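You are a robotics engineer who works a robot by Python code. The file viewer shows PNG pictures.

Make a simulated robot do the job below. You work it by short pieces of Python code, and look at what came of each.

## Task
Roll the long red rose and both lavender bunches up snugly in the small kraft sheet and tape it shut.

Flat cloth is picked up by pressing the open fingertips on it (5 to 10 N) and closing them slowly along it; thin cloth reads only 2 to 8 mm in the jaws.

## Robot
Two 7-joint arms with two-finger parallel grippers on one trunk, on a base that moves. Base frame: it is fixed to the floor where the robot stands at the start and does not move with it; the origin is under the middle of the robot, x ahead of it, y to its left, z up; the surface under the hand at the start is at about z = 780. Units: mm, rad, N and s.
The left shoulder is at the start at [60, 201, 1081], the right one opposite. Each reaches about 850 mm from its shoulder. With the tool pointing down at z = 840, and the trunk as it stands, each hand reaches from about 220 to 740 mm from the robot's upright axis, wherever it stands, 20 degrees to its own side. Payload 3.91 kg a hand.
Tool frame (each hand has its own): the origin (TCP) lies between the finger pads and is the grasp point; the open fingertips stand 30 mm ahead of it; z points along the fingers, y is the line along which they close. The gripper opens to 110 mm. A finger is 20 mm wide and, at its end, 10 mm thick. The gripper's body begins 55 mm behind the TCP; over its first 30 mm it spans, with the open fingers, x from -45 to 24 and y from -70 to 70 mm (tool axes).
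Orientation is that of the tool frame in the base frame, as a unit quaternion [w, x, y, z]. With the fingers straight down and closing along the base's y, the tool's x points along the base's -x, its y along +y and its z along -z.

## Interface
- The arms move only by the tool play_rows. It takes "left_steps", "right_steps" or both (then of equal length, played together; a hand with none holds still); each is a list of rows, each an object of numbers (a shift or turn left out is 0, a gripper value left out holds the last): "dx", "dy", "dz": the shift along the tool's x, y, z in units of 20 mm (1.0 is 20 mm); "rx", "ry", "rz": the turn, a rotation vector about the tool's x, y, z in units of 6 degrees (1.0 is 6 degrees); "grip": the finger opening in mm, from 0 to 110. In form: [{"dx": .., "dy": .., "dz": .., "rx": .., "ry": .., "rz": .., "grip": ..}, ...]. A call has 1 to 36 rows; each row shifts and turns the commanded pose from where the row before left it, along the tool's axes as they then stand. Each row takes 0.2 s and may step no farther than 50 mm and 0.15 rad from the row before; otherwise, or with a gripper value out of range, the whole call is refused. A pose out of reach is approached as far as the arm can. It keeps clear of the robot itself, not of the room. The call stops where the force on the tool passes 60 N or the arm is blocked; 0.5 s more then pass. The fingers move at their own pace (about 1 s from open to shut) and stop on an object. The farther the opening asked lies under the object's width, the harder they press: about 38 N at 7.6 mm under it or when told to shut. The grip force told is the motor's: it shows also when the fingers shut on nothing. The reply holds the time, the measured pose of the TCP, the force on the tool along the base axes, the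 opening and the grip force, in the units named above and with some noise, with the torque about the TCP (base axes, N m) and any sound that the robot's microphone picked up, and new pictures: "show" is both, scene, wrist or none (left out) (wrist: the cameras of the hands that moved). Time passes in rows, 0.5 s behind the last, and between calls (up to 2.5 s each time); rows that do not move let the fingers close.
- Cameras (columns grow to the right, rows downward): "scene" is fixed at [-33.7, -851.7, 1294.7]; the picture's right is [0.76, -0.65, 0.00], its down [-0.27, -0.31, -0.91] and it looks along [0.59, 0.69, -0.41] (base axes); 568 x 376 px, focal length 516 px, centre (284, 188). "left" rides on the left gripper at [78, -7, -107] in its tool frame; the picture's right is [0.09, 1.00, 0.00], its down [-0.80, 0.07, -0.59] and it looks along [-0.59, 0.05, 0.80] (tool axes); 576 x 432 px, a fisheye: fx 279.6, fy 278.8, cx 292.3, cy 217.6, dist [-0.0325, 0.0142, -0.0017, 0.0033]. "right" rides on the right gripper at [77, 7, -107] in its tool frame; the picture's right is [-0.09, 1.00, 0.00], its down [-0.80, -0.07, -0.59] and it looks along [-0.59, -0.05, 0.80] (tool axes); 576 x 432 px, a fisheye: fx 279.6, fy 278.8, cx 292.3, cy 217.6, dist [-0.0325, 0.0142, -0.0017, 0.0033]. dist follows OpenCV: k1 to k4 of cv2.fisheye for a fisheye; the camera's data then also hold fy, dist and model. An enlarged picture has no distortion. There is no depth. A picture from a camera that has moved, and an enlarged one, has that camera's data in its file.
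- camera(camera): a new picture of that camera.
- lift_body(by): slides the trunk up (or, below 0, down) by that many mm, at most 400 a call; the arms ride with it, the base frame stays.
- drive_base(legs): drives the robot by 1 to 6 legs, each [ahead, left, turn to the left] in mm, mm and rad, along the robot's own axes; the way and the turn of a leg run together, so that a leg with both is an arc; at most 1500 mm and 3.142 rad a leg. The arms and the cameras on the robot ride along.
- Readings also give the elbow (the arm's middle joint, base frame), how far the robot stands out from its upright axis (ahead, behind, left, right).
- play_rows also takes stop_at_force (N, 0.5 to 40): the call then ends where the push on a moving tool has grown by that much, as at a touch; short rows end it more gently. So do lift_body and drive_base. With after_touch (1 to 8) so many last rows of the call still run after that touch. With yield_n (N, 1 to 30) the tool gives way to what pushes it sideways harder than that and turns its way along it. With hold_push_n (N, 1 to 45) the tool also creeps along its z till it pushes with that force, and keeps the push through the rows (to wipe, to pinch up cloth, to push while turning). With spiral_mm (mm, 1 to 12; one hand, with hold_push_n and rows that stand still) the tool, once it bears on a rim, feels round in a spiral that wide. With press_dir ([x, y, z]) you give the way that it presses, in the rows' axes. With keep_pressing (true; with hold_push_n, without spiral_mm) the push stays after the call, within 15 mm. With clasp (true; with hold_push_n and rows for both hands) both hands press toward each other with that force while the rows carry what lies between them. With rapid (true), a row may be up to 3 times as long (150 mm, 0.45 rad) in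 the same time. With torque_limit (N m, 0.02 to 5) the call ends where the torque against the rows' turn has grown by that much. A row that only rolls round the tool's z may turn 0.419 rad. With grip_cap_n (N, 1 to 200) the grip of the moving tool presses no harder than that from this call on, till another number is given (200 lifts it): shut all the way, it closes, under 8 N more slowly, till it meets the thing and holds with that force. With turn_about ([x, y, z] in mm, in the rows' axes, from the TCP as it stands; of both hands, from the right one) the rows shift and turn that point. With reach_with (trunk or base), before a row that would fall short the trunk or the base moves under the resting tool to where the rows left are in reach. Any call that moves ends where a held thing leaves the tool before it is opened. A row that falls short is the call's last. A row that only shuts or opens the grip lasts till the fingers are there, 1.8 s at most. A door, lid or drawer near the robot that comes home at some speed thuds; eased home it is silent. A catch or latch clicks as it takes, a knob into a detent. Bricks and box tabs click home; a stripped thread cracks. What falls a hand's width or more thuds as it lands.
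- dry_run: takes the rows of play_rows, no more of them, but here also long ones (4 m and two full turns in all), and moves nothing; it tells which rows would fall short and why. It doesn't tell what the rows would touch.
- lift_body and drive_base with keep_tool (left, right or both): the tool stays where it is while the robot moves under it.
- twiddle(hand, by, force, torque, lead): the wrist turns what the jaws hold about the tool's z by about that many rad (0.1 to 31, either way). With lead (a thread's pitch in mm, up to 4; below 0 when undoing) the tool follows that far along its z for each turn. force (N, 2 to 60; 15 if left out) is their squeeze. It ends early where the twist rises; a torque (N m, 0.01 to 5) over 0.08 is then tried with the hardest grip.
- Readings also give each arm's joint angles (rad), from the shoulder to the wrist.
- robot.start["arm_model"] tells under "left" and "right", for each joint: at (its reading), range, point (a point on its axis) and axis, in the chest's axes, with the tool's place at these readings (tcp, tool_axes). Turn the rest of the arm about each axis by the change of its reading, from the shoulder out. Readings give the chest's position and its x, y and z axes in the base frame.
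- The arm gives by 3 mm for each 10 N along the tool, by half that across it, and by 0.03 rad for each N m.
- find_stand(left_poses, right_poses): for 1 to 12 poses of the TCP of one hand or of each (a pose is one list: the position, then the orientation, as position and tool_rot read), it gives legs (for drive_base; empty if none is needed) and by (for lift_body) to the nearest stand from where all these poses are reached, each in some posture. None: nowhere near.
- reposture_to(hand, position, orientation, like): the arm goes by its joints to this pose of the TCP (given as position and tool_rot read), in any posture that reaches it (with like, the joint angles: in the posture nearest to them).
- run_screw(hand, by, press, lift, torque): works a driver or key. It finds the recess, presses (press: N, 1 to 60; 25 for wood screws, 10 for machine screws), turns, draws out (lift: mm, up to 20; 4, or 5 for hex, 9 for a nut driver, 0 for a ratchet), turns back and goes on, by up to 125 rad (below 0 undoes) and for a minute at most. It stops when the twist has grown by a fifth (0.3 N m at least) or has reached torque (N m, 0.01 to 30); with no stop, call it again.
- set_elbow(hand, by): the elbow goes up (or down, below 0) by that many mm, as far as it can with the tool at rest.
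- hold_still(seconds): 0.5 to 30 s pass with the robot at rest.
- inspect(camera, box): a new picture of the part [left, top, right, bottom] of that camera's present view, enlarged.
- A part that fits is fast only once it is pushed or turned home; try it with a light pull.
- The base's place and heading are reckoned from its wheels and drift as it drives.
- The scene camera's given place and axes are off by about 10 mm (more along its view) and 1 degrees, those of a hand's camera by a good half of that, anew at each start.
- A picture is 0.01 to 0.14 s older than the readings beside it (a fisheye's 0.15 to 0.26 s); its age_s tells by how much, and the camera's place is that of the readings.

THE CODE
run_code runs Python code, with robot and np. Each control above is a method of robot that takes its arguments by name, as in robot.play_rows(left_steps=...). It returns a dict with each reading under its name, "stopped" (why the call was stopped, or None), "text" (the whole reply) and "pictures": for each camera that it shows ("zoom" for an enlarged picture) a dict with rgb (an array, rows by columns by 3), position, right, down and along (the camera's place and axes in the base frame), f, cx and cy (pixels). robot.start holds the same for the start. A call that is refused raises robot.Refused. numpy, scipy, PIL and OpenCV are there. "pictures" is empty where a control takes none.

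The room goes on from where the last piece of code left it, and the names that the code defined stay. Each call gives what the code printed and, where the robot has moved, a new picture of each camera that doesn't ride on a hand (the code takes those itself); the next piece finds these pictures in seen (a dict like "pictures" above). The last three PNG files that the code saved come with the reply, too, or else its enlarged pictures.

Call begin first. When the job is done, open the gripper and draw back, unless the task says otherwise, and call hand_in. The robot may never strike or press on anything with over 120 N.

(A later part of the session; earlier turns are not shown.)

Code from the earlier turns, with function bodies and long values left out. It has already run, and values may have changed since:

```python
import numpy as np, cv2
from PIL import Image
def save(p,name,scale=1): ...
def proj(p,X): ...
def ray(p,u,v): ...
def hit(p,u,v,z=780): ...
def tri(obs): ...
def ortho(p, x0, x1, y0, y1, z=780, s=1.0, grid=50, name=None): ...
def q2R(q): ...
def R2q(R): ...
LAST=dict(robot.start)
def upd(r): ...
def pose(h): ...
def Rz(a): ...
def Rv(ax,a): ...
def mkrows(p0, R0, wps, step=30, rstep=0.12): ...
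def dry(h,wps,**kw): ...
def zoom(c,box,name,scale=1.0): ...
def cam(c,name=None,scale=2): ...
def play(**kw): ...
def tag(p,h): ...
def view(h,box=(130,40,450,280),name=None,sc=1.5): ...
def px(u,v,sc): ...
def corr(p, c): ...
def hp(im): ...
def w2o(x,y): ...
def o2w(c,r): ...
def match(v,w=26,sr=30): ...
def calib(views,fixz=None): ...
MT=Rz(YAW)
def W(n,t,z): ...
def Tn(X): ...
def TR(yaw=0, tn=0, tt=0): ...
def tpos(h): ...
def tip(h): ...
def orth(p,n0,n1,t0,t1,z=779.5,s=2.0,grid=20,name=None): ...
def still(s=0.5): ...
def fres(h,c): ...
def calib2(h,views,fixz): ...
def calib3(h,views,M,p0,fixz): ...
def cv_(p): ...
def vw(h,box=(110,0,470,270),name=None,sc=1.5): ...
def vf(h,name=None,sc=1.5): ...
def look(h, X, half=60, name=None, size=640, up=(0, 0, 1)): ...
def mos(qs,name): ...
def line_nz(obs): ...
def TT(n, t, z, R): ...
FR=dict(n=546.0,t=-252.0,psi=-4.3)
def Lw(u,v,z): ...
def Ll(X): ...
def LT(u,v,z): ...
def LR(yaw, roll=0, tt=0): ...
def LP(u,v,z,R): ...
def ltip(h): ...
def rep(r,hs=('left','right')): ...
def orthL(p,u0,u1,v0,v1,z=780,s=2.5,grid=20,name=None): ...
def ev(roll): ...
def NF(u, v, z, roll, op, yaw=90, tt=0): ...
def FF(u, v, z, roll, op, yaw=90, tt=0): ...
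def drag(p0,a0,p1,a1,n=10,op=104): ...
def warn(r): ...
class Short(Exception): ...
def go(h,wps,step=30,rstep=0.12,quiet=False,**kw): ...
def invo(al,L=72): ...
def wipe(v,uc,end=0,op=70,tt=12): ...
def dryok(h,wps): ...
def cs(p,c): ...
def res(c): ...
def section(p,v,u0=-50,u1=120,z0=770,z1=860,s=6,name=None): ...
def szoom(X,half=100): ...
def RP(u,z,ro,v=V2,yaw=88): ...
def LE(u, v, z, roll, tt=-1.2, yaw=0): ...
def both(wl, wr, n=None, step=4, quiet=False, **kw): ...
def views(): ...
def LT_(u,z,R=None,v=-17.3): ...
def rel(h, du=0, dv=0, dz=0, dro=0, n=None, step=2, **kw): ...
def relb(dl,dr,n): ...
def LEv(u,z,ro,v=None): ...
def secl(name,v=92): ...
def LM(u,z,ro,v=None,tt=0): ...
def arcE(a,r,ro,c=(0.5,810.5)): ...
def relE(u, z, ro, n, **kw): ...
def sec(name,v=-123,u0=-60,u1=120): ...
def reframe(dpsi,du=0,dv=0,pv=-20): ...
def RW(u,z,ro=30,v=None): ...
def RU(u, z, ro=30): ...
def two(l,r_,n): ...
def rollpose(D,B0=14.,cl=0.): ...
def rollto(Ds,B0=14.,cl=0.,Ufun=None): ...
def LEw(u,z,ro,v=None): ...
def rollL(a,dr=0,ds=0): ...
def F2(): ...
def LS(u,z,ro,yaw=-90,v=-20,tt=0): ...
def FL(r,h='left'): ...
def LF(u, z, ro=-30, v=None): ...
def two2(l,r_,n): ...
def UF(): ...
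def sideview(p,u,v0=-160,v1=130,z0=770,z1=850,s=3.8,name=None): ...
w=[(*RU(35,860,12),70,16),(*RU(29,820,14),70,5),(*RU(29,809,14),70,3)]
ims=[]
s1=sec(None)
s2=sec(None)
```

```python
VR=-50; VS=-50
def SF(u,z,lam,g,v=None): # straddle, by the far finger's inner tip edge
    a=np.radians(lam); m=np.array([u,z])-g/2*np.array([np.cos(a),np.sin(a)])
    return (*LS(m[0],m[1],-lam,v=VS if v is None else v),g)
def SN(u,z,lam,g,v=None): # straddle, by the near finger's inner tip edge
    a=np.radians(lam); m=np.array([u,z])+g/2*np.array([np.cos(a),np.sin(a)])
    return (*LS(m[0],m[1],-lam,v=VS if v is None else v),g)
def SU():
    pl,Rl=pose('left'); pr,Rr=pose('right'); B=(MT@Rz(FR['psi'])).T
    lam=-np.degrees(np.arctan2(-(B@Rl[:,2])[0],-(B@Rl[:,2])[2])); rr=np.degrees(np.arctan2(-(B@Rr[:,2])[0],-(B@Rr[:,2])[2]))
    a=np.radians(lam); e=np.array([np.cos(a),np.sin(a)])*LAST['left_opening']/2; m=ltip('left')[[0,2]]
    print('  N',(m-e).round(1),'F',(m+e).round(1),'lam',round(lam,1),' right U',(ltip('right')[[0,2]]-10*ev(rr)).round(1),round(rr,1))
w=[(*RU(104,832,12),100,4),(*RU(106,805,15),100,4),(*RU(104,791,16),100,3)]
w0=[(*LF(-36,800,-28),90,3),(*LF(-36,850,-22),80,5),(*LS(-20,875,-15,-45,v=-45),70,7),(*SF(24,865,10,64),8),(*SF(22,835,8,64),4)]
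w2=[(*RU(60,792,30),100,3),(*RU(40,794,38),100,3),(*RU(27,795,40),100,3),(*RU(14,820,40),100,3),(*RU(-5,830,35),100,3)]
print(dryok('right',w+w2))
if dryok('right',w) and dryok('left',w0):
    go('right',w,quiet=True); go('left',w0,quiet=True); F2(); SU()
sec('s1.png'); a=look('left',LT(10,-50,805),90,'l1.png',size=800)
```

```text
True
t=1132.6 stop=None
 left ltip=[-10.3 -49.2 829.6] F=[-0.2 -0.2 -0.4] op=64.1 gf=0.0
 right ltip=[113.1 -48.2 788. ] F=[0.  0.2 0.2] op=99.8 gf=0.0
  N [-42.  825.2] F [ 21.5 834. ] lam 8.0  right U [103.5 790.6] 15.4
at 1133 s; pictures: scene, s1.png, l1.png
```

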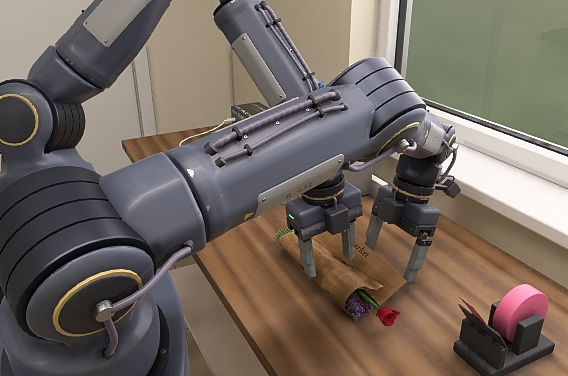

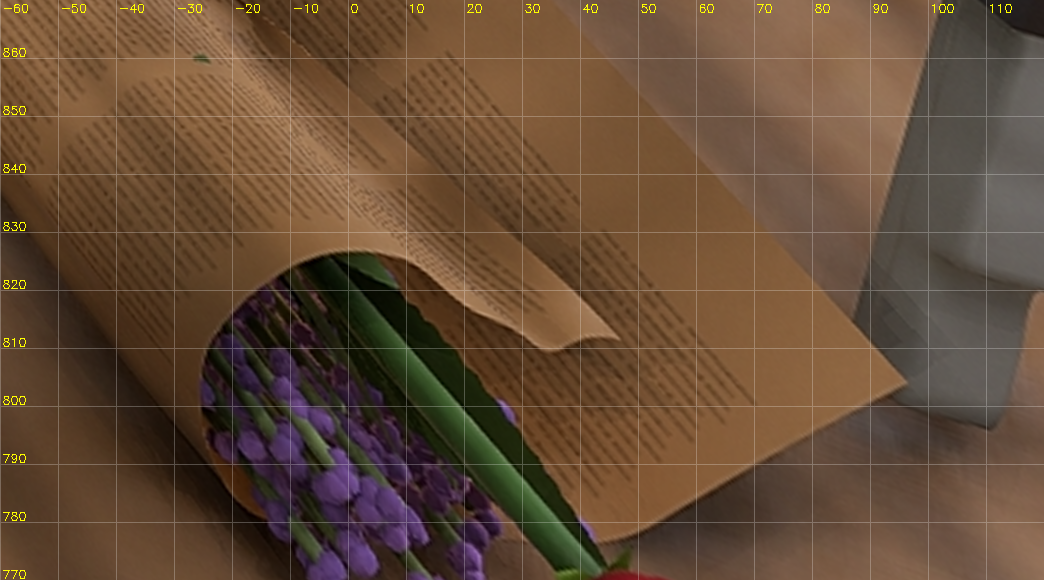

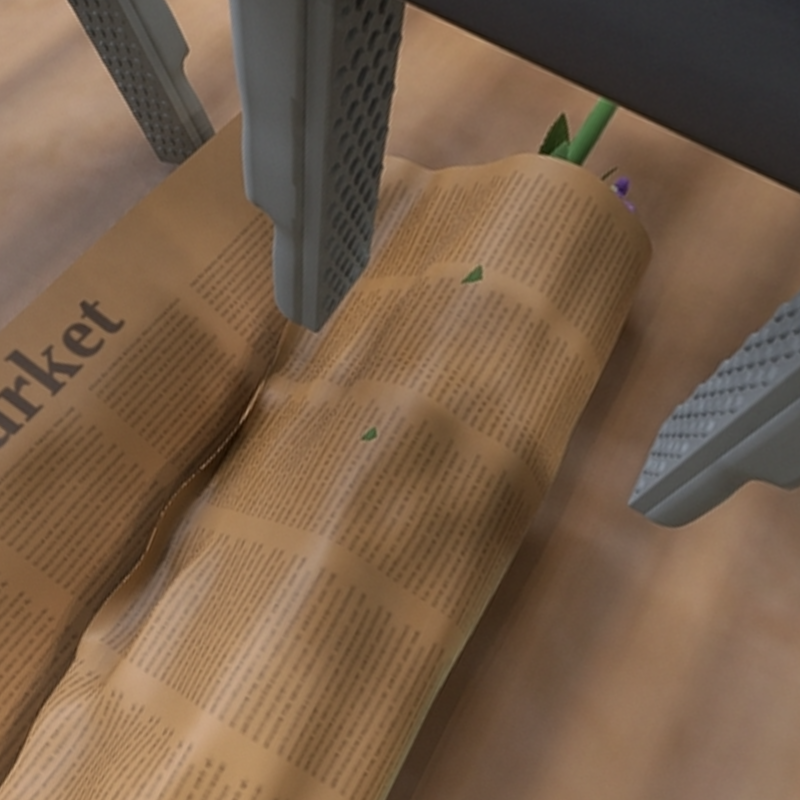

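```python
ims=[]
for p_ in [(17,821,8,64),(19,814,8,64),(23,807,8,64),(27,801,8,64),(28.5,796,8,64)]:
    r=go('left',[(*SF(*p_),3)],quiet=True,stop_at_force=2.0); st=r['stopped']; r=F2(); SU(); ims.append(sec(None))
    if st or np.linalg.norm(FL(r))>1.3: print('halt',st); break
Image.fromarray(np.vstack(ims[-2:])).save('s1.png')
a=look('left',LT(10,-50,800),90,'l1.png',size=800)
b=look('right',LT(35,-40,790),120,'r1.png',size=800)
```

```text
t=1134.2 stop=None
 left ltip=[-14.1 -49.8 817.7] F=[-0.2 -0.3 -0.1] op=64.1 gf=0.0
 right ltip=[113.1 -48.2 788. ] F=[-0.2  0.1  0.2] op=99.8 gf=0.0
  N [-45.8 813.2] F [ 17.7 822.2] lam 8.0  right U [103.5 790.6] 15.4
t=1135.6 stop=None
 left ltip=[-13.6 -50.6 809.5] F=[-0.4 -0.4  0.1] op=64.1 gf=0.1
 right ltip=[113.1 -48.2 788. ] F=[-0.1  0.   0.2] op=99.8 gf=0.0
  N [-45.3 805. ] F [ 18.2 814. ] lam 8.0  right U [103.5 790.6] 15.4
t=1137.2 stop=None
 left ltip=[ -7.3 -50.5 802.2] F=[0.3 0.2 0.1] op=64.1 gf=0.0
 right ltip=[113.1 -48.2 788. ] F=[0.2 0.1 0.1] op=99.8 gf=0.0
  N [-39.1 797.6] F [ 24.4 806.8] lam 8.3  right U [103.5 790.6] 15.4
t=1138.7 stop=None
 left ltip=[ -5.5 -50.  797.4] F=[ 0.2 -0.7  0.6] op=64.1 gf=0.2
 right ltip=[113.1 -48.2 788. ] F=[-0.1 -0.2 -0. ] op=99.8 gf=0.0
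  N [-37.3 793. ] F [ 26.2 801.8] lam 7.9  right U [103.5 790.6] 15.4
t=1140.4 stop=None
 left ltip=[ -4.3 -50.4 795.7] F=[0.2 0.4 0.4] op=64.3 gf=0.3
 right ltip=[113.1 -48.2 788. ] F=[ 0.3 -0.  -0.2] op=99.8 gf=0.0
  N [-36.1 791.4] F [ 27.6 799.9] lam 7.6  right U [103.5 790.6] 15.4
halt stopped in row 3 (left hand): the force on the tool changed by as much as was asked; the commanded pose now lies on the row's line, as far along as the tool got
at 1140 s; pictures: scene, s1.png, l1.png, r1.png
```

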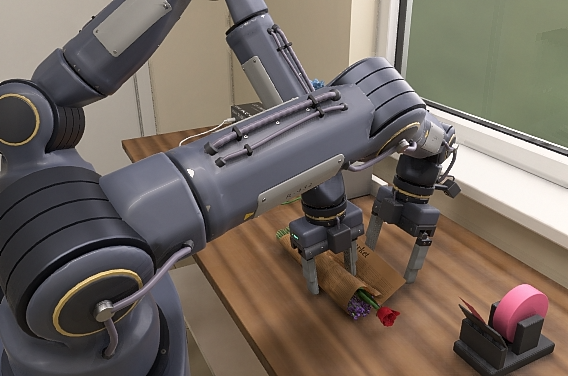

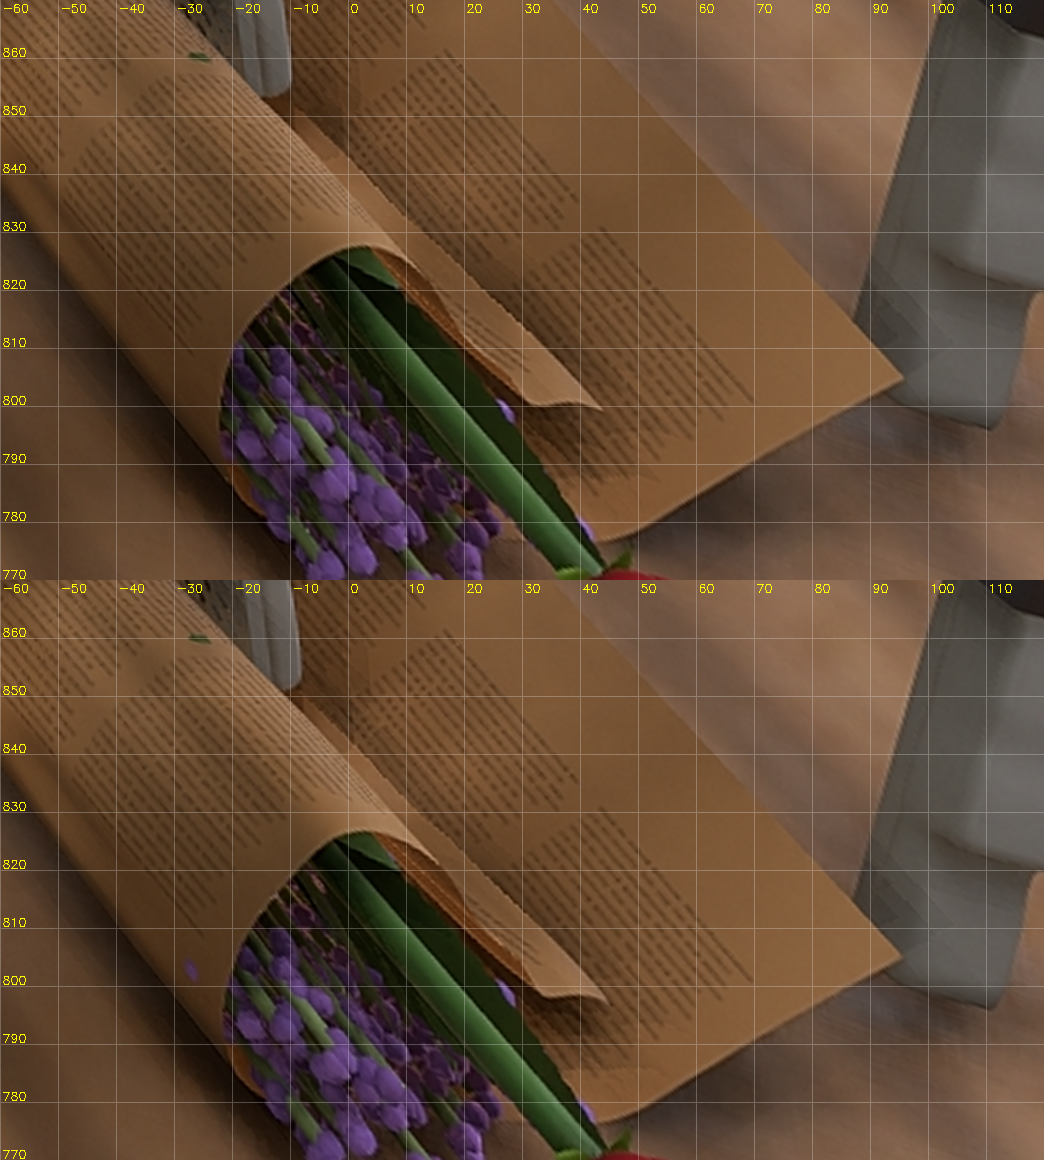

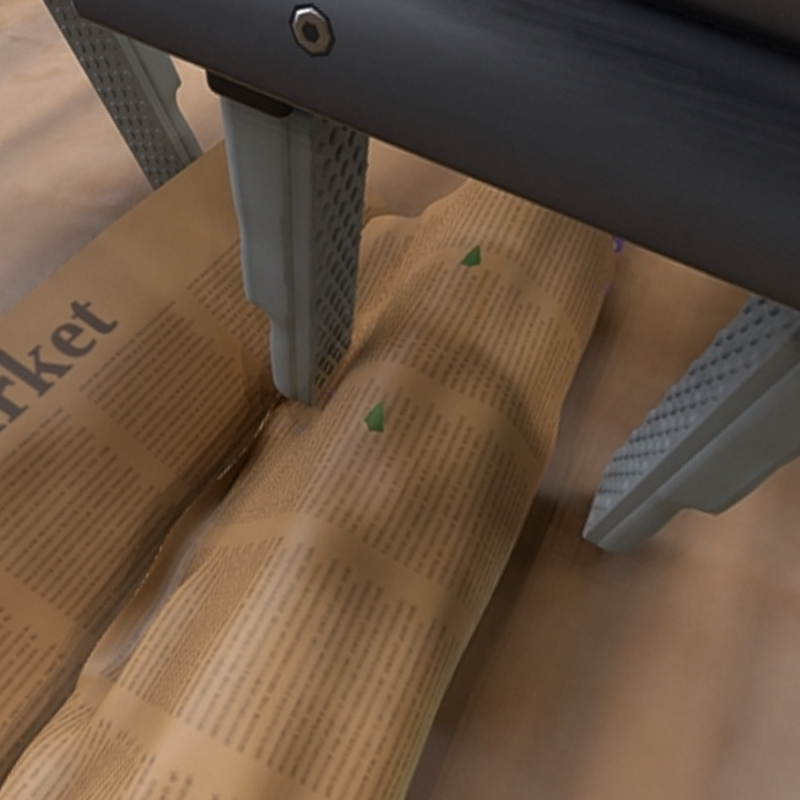

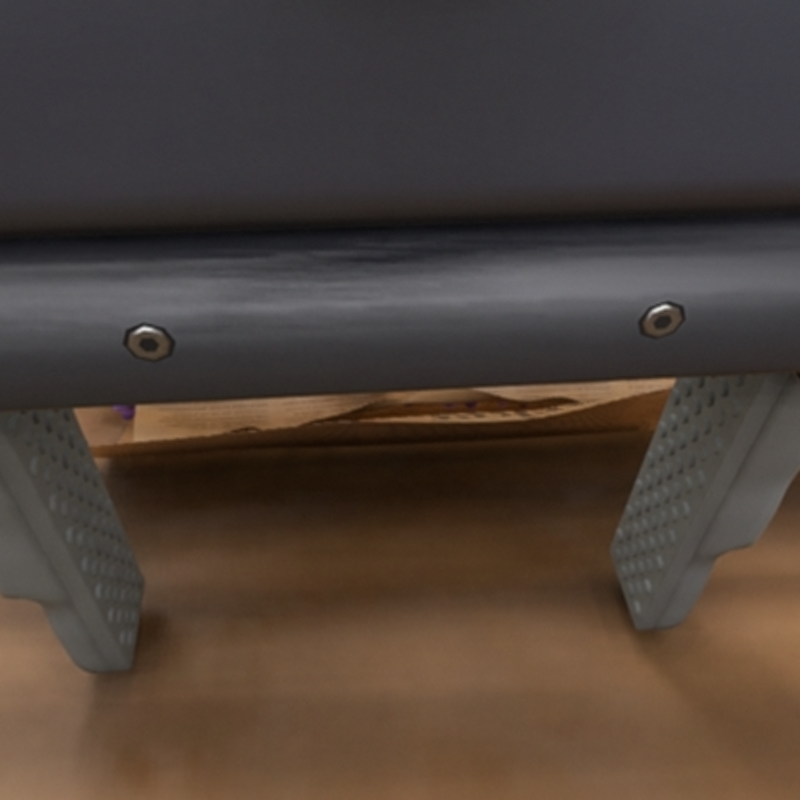

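```python
ims=[]
for p_ in [(30.5,798.5,9,64),(31,795,10,64)]:
    r=go('left',[(*SF(*p_),3)],quiet=True,stop_at_force=2.0); st=r['stopped']; r=F2(); SU()
    if st or np.linalg.norm(FL(r))>1.3: print('halt',st); break
else:
    for p_ in [(30,795,11,57),(28.5,795,12,52)]:
        r=go('left',[(*SF(*p_),3)],quiet=True,grip_cap_n=3); r=F2(); SU(); ims.append(sec(None))
    Image.fromarray(np.vstack(ims[-2:])).save('s1.png')
a=look('left',LT(10,-40,800),90,'l1.png',size=900)
```

```text
t=1141.8 stop=None
 left ltip=[ -0.5 -49.5 791.4] F=[0.  0.3 0.2] op=64.3 gf=0.1
 right ltip=[113.1 -48.2 788. ] F=[-0.   0.3 -0. ] op=99.8 gf=0.0
  N [-32.2 786.4] F [ 31.3 796.3] lam 8.8  right U [103.5 790.6] 15.4
t=1143.2 stop=None
 left ltip=[ -0.9 -49.5 789.5] F=[-0.2  0.1 -0.2] op=64.3 gf=0.1
 right ltip=[113.1 -48.2 788. ] F=[-0.3 -0.2 -0. ] op=99.8 gf=0.1
  N [-32.6 783.7] F [ 30.7 795.2] lam 10.3  right U [103.5 790.6] 15.4
t=1144.9 stop=None
 left ltip=[  3.8 -50.2 788.6] F=[ 0.2  0.  -0.2] op=57.0 gf=0.1
 right ltip=[113.1 -48.2 788. ] F=[ 0.  -0.2  0.4] op=99.8 gf=0.0
  N [-24.2 783.3] F [ 31.8 794. ] lam 10.8  right U [103.5 790.6] 15.4
t=1147.0 stop=None
 left ltip=[  2.9 -50.6 790.5] F=[-0.6 -0.2  0.7] op=54.2 gf=0.1
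 right ltip=[113.1 -48.2 788. ] F=[0.3 0.2 0.2] op=99.8 gf=0.0
  N [-23.6 784.8] F [ 29.4 796.2] lam 12.2  right U [103.5 790.6] 15.4
at 1147 s; pictures: scene, s1.png, l1.png
```

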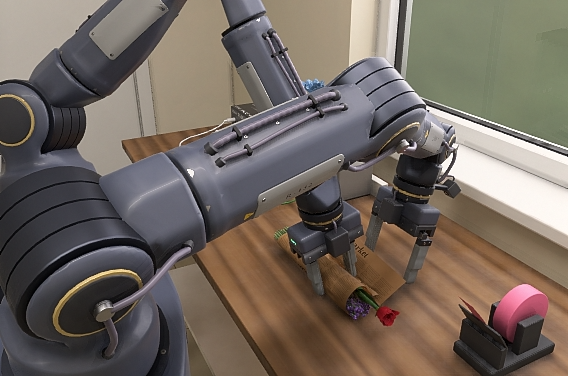

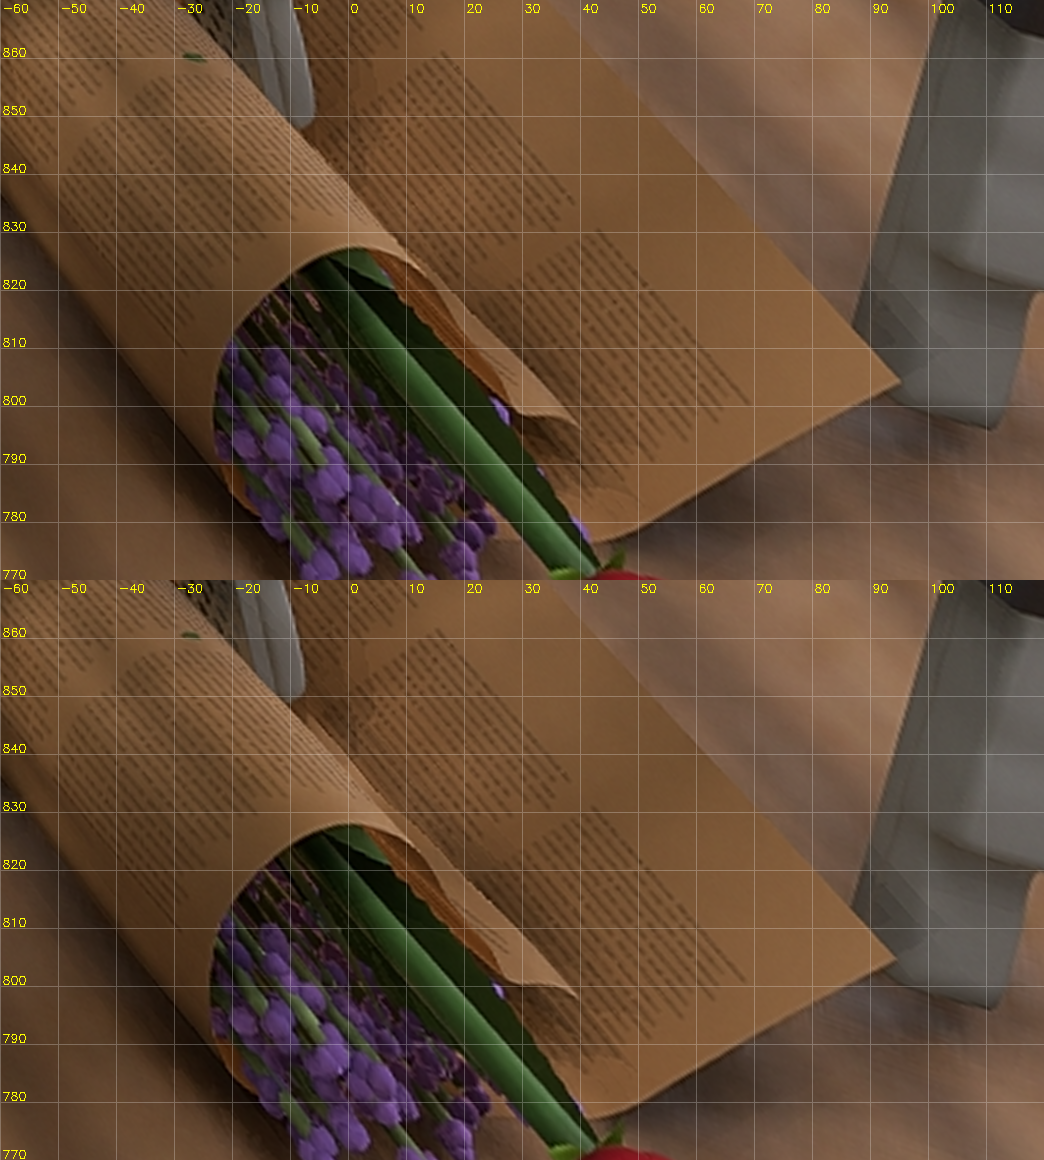

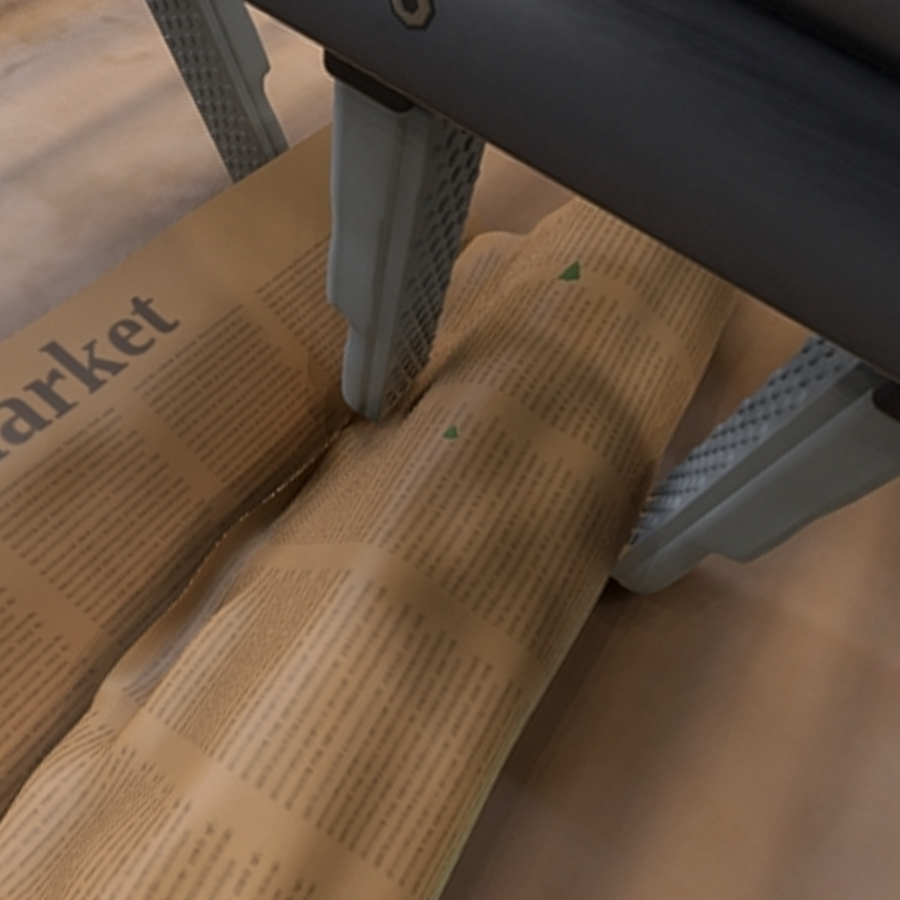

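```python
def clear2():
    pl,Rl=pose('left'); pr,Rr=pose('right')
    def pts(p,R,boxes):
        o=[]
        for (x0,x1,y0,y1,z0,z1) in boxes:
            g=np.stack(np.meshgrid(np.linspace(x0,x1,7),np.linspace(y0,y1,13),np.linspace(z0,z1,7)),-1).reshape(-1,3); o.append(g@R.T+p)
        return np.vstack(o)
    def bx(g): return [(-24,24,-70,70,-85,-55),(-50,0,-25,25,-125,-55),(-35,35,-50,50,-130,-85),(-12,12,g/2,g/2+20,-55,15),(-12,12,-g/2-20,-g/2,-55,15)]
    from scipy.spatial import cKDTree
    a=pts(pl,Rl,bx(LAST['left_opening'])); b=pts(pr,Rr,bx(LAST['right_opening']))
    d,_=cKDTree(a).query(b); return round(float(d.min()),1)
ims=[]
go('right',[(*RU(88,790,19),None,4),(*RU(70,791.5,25),None,5),(*RU(55,793,34),None,5)],quiet=True); F2(); SU(); print(clear2()); ims.append(sec(None))
go('right',[(*RU(44,795,40),None,5)],quiet=True); F2(); SU(); print(clear2()); ims.append(sec(None))
Image.fromarray(np.vstack(ims[-2:])).save('s1.png')
a=look('left',LT(15,-30,800),100,'l1.png',size=900)
```

```text
t=1150.7 stop=None
 left ltip=[  2.9 -51.1 790.3] F=[ 0.5  0.2 -0.1] op=51.7 gf=0.1
 right ltip=[ 63.7 -52.8 786. ] F=[ 0.   0.1 -0. ] op=99.8 gf=0.0
  N [-22.5 785.1] F [ 28.2 795.6] lam 11.8  right U [ 55.5 791.6] 33.9
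15.9
t=1153.0 stop=None
 left ltip=[  2.9 -51.1 790.4] F=[-0. -0. -0.] op=51.7 gf=0.5
 right ltip=[ 51.4 -49.8 789. ] F=[0.3 0.2 0.3] op=99.8 gf=0.0
  N [-22.5 785.2] F [ 28.2 795.7] lam 11.8  right U [ 43.8 795.5] 40.3
14.3
at 1153 s; pictures: scene, s1.png, l1.png
```

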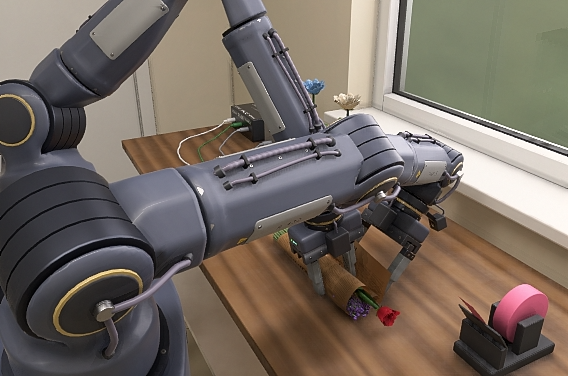

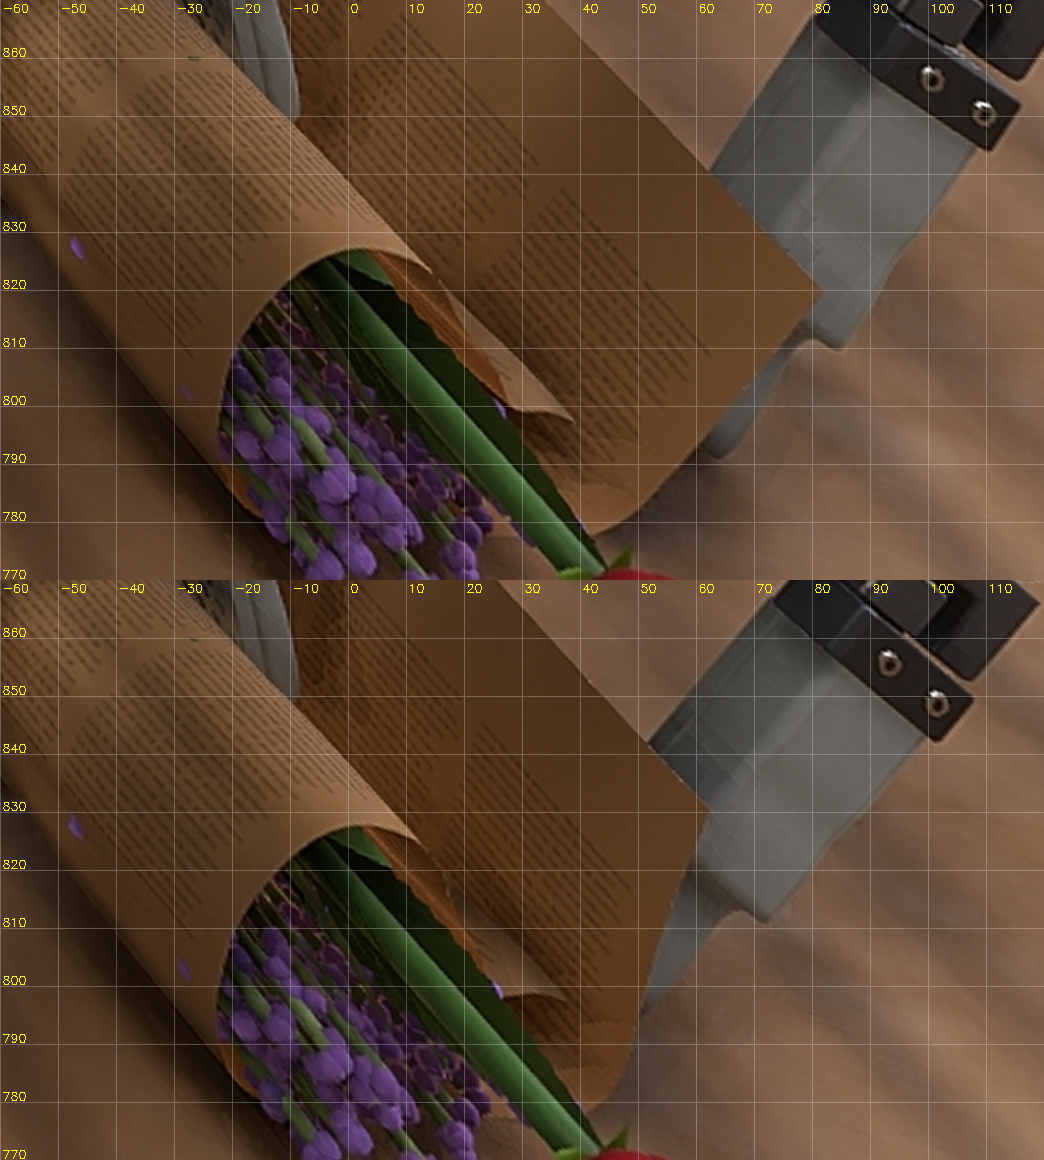

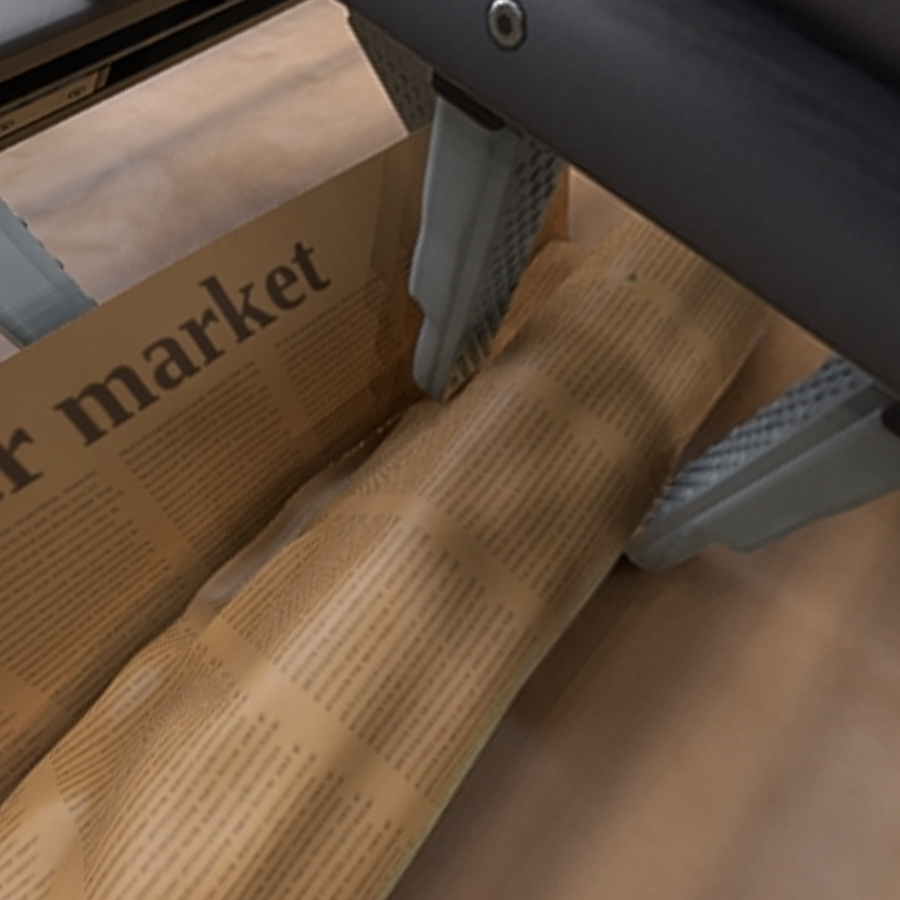

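```python
def tw(l,r_,n,near=False,**kw):
    a=(SN if near else SF)(*l)
    return both(a,(*RU(*r_),None),n=n,quiet=True,**kw)
ims=[]
for l,r_ in [((27.5,799,16.5,51.5),(38,796,42)),((27,799.5,17,51.5),(33,796,43)),((26.5,800,18,51.5),(30,796,43))]:
    tw(l,r_,4); r=F2(); SU(); print(clear2()); ims.append(sec(None))
    if np.linalg.norm(FL(r,'right'))>1.8 or np.linalg.norm(FL(r))>1.8: print('halt'); break
Image.fromarray(np.vstack(ims[-2:])).save('s1.png')
a=look('left',LT(15,-10,800),110,'l1.png',size=900)
```

```text
t=1154.7 stop=None
 left ltip=[  1.7 -48.9 793. ] F=[-0.6  0.1  0.2] op=51.7 gf=0.1
 right ltip=[ 44.4 -48.4 790.5] F=[ 0.4 -0.4  0.1] op=99.8 gf=0.0
  N [-23.1 785.5] F [ 26.5 800.4] lam 16.7  right U [ 36.9 797.2] 41.5
20.1
t=1156.3 stop=None
 left ltip=[  2.6 -50.4 791.5] F=[-0.7  0.   0. ] op=51.7 gf=0.4
 right ltip=[ 40.8 -49.6 788.5] F=[ 0.5 -0.1  0.5] op=99.8 gf=0.1
  N [-22.1 783.9] F [ 27.4 799.1] lam 17.1  right U [ 33.6 795.4] 43.4
20.2
t=1157.9 stop=None
 left ltip=[  2.6 -50.3 791.3] F=[-0.4 -0.1 -0.5] op=51.7 gf=0.3
 right ltip=[ 36.6 -51.2 790.2] F=[ 0.7 -0.   0.1] op=99.8 gf=0.0
  N [-22.  783.3] F [ 27.1 799.3] lam 18.0  right U [ 29.3 797.1] 43.2
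17.1
at 1158 s; pictures: scene, s1.png, l1.png
```

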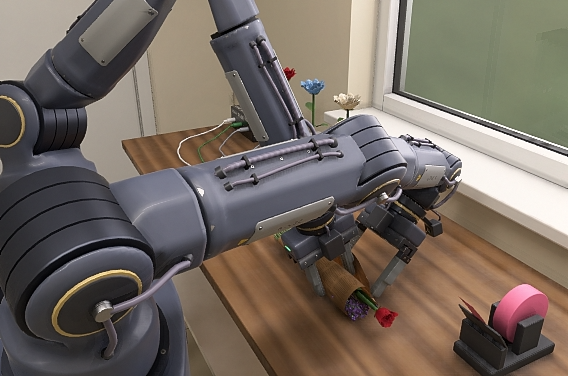

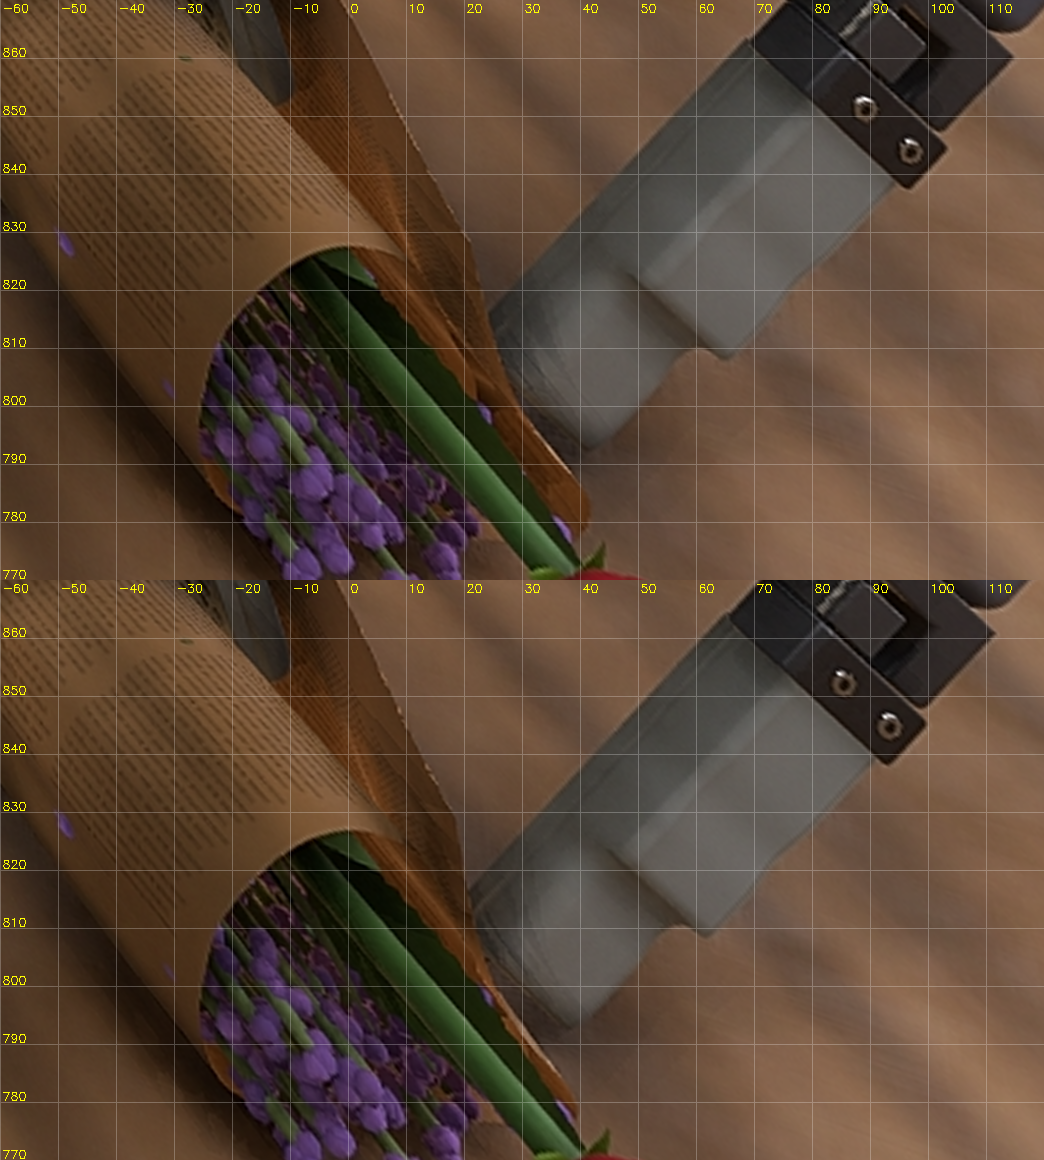

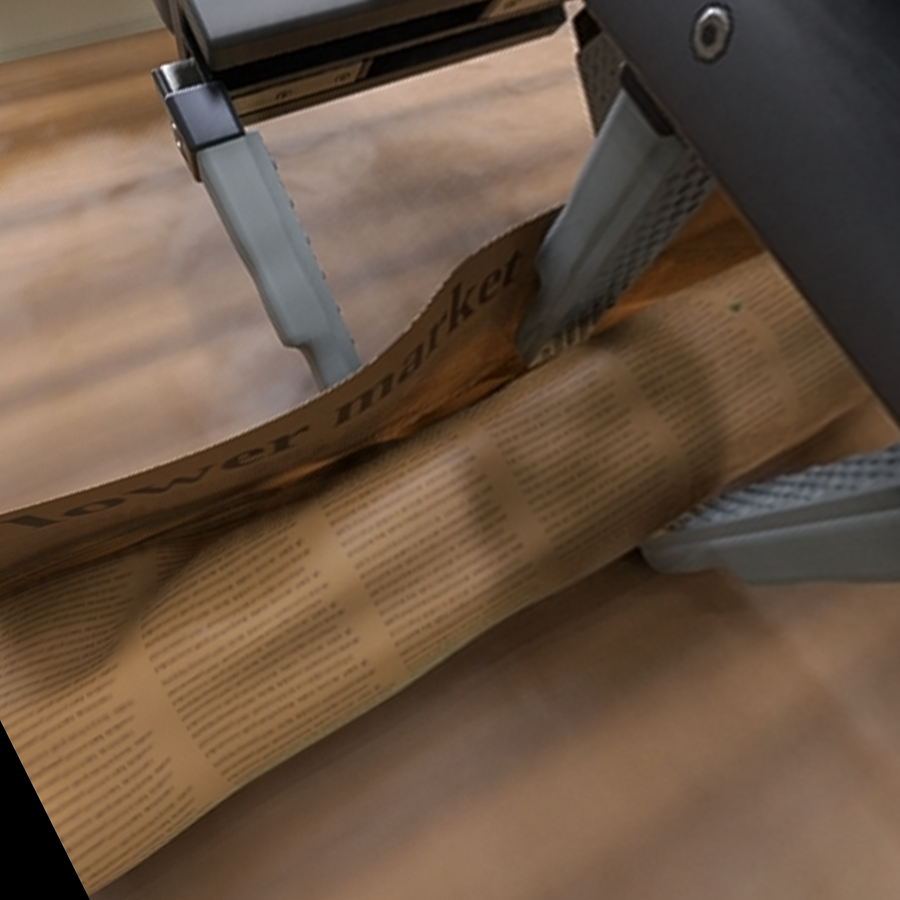

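```python
ims=[]
go('left',[(*SN(-22.5,785,23,51.7),3),(*SN(-22.3,786.3,28,48),4)],quiet=True); F2(); SU(); print(clear2()); ims.append(sec(None))
for r_ in [(28.5,802,42),(26,807,41)]:
    r=go('right',[(*RU(*r_),None,3)],quiet=True,stop_at_force=2.5); st=r['stopped']; r=F2(); SU(); print(clear2()); ims.append(sec(None))
    if st or np.linalg.norm(FL(r,'right'))>1.8: print('halt',st); break
Image.fromarray(np.vstack([ims[0],ims[-1]])).save('s1.png')
a=look('left',LT(15,-10,800),110,'l1.png',size=900)
b=look('right',LT(30,-40,790),120,'r1.png',size=800)
```

```text
t=1160.8 stop=None
 left ltip=[ -2.5 -49.4 799.1] F=[ 0.2 -0.   0.2] op=49.7 gf=0.1
 right ltip=[ 36.5 -51.5 790.2] F=[0.4 0.  0.3] op=99.8 gf=0.5
  N [-24.4 787.3] F [ 19.4 810.8] lam 28.2  right U [ 29.2 797.1] 43.2
42.4
t=1163.2 stop=None
 left ltip=[ -1.  -49.1 798.9] F=[-0.7  0.1 -0.1] op=47.8 gf=0.6
 right ltip=[ 36.8 -50.1 795.1] F=[0.6 0.4 0.4] op=99.8 gf=0.1
  N [-22.1 787.7] F [ 20.1 810.2] lam 28.1  right U [ 29.4 801.8] 42.0
38.8
t=1164.8 stop=None
 left ltip=[ -1.1 -49.1 798.9] F=[-0.1 -0.4  0. ] op=47.8 gf=0.4
 right ltip=[ 34.1 -50.6 799.2] F=[ 0.8 -0.   0.2] op=99.8 gf=0.1
  N [-22.2 787.7] F [ 20.  810.2] lam 28.1  right U [ 26.5 805.7] 40.8
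32.7
at 1165 s; pictures: scene, s1.png, l1.png, r1.png
```

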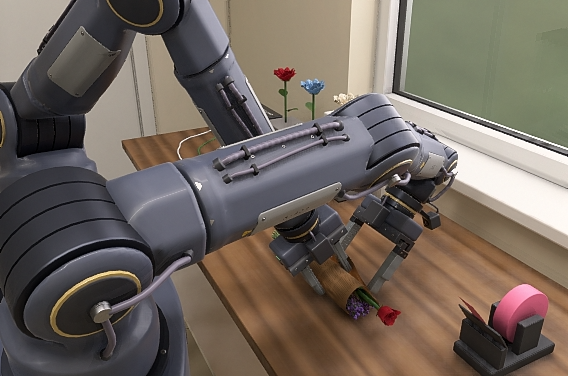

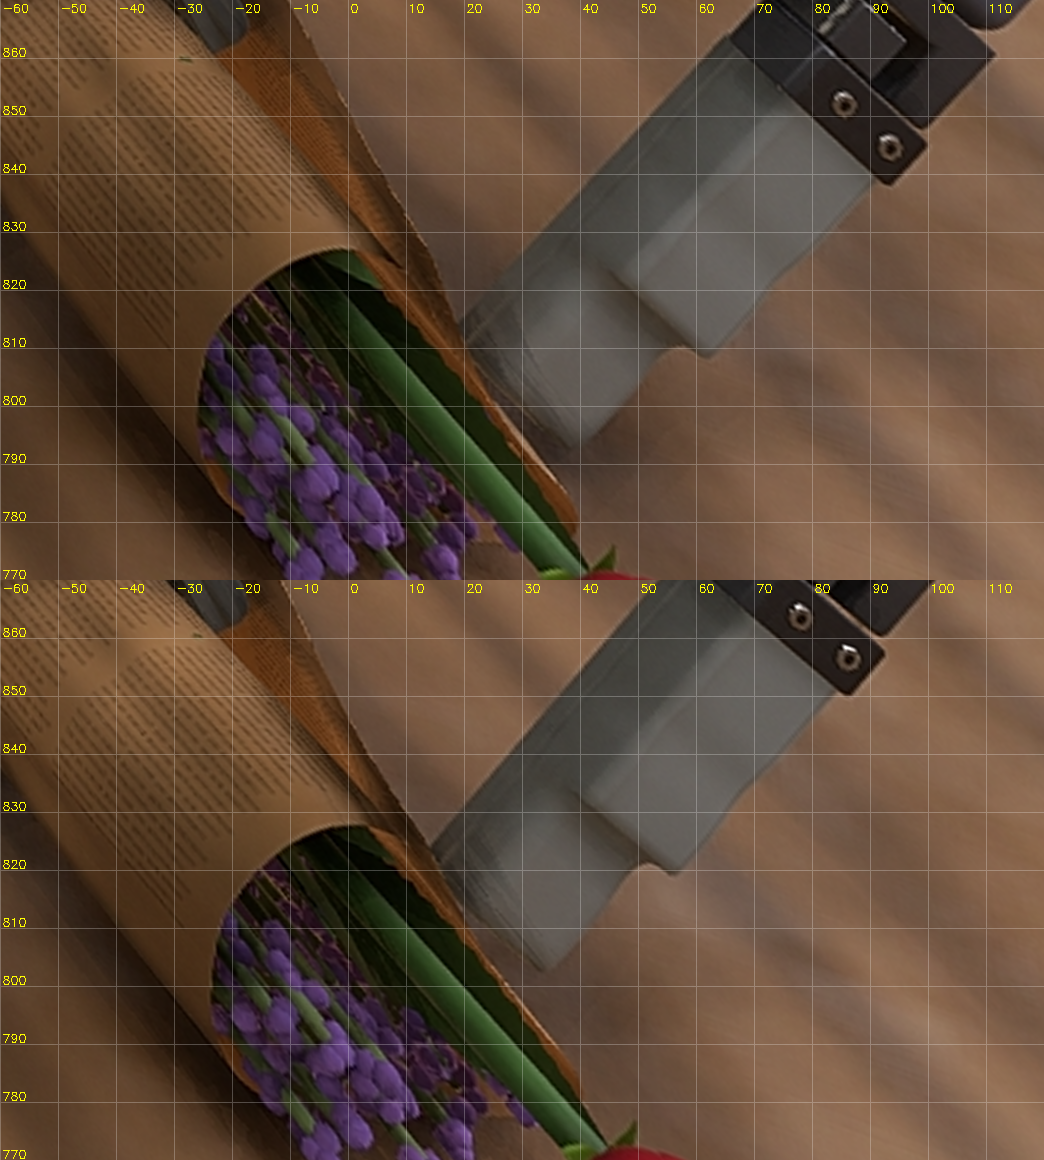

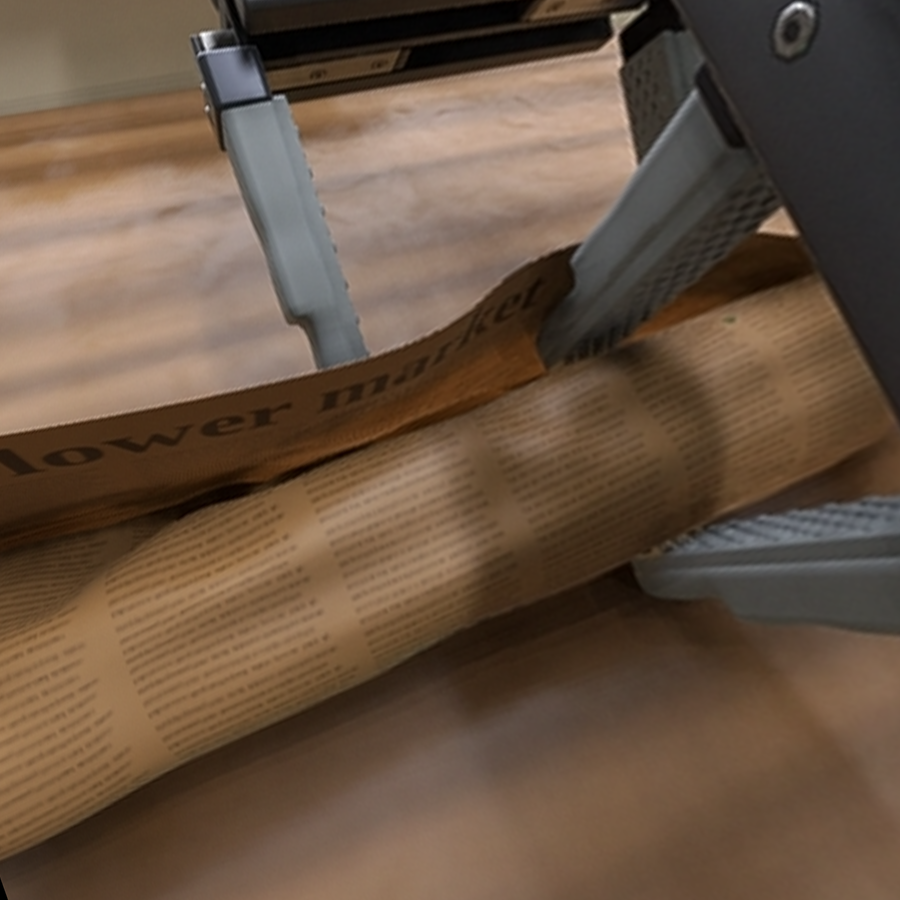

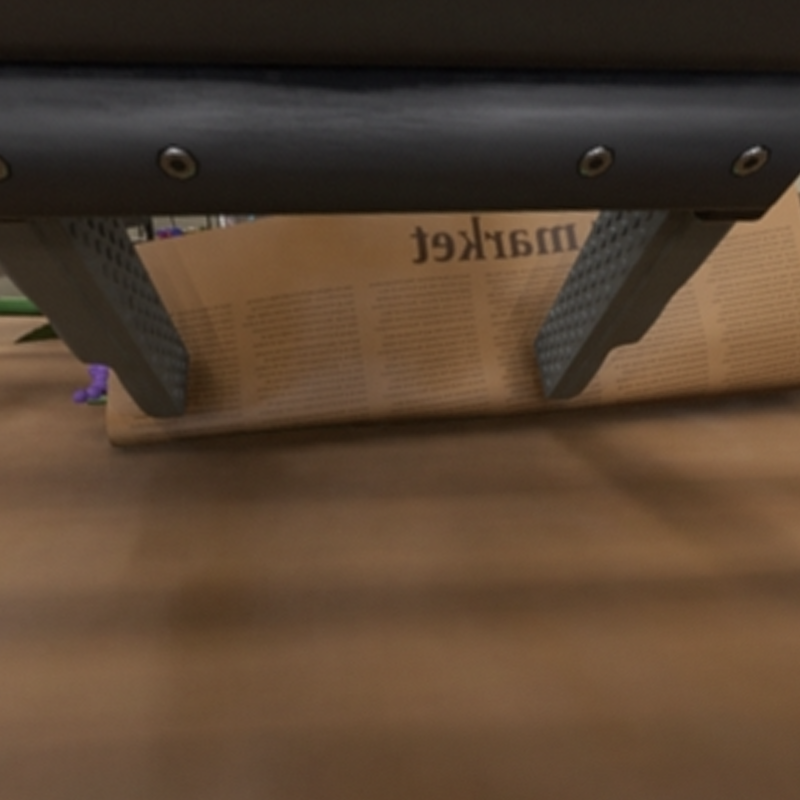

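```python
ims=[]
w=[(*RU(38,803,37),None,4),(*RU(50,797,28),None,5),(*RU(54,789,17),None,5)]
if dryok('right',w): go('right',w,quiet=True); F2(); SU(); print(clear2()); ims.append(sec(None))
for r_ in [(45,788,16),(41.5,792,18),(38,797,22)]:
    r=go('right',[(*RU(*r_),None,4)],quiet=True,stop_at_force=2.5); st=r['stopped']; r=F2(); SU(); print(clear2()); ims.append(sec(None))
    if st or np.linalg.norm(FL(r,'right'))>1.8: print('halt',st); break
Image.fromarray(np.vstack(ims[:2])).save('s1.png'); Image.fromarray(np.vstack(ims[2:])).save('s2.png')
a=look('left',LT(15,-10,800),110,'l1.png',size=900)
```

```text
t=1169.0 stop=None
 left ltip=[ -1.  -49.1 798.9] F=[ 0.   0.2 -0.1] op=47.5 gf=0.3
 right ltip=[ 63.7 -48.2 786. ] F=[ 0.4 -0.2  0.7] op=99.8 gf=0.0
  N [-21.9 787.8] F [ 20.  810.1] lam 28.1  right U [ 54.1 788.9] 16.9
26.6
t=1170.8 stop=None
 left ltip=[ -1.  -49.2 798.9] F=[-0.3  0.  -0.5] op=47.5 gf=0.2
 right ltip=[ 55.4 -49.2 786.3] F=[-0.1 -0.5 -0.3] op=99.8 gf=0.0
  N [-21.9 787.8] F [ 20.  810.1] lam 28.1  right U [ 45.8 789. ] 16.0
16.5
t=1172.4 stop=None
 left ltip=[ -1.1 -49.1 798.9] F=[ 0.1 -0.2 -0. ] op=47.6 gf=0.0
 right ltip=[ 50.4 -52.3 786.8] F=[ 0.3 -0.4 -0.3] op=100.0 gf=0.1
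  N [-22.1 787.7] F [ 19.9 810.1] lam 28.1  right U [ 40.8 789.9] 17.8
15.2
t=1174.1 stop=None
 left ltip=[ -1.1 -49.1 798.8] F=[-0.1  0.1 -0.6] op=47.4 gf=0.5
 right ltip=[ 46.3 -49.  794.3] F=[0.1 0.  0.2] op=100.0 gf=0.5
  N [-22.  787.7] F [ 19.8 810. ] lam 28.1  right U [ 37.  798.1] 22.2
16.2
at 1174 s; pictures: scene, s1.png, s2.png, l1.png
```

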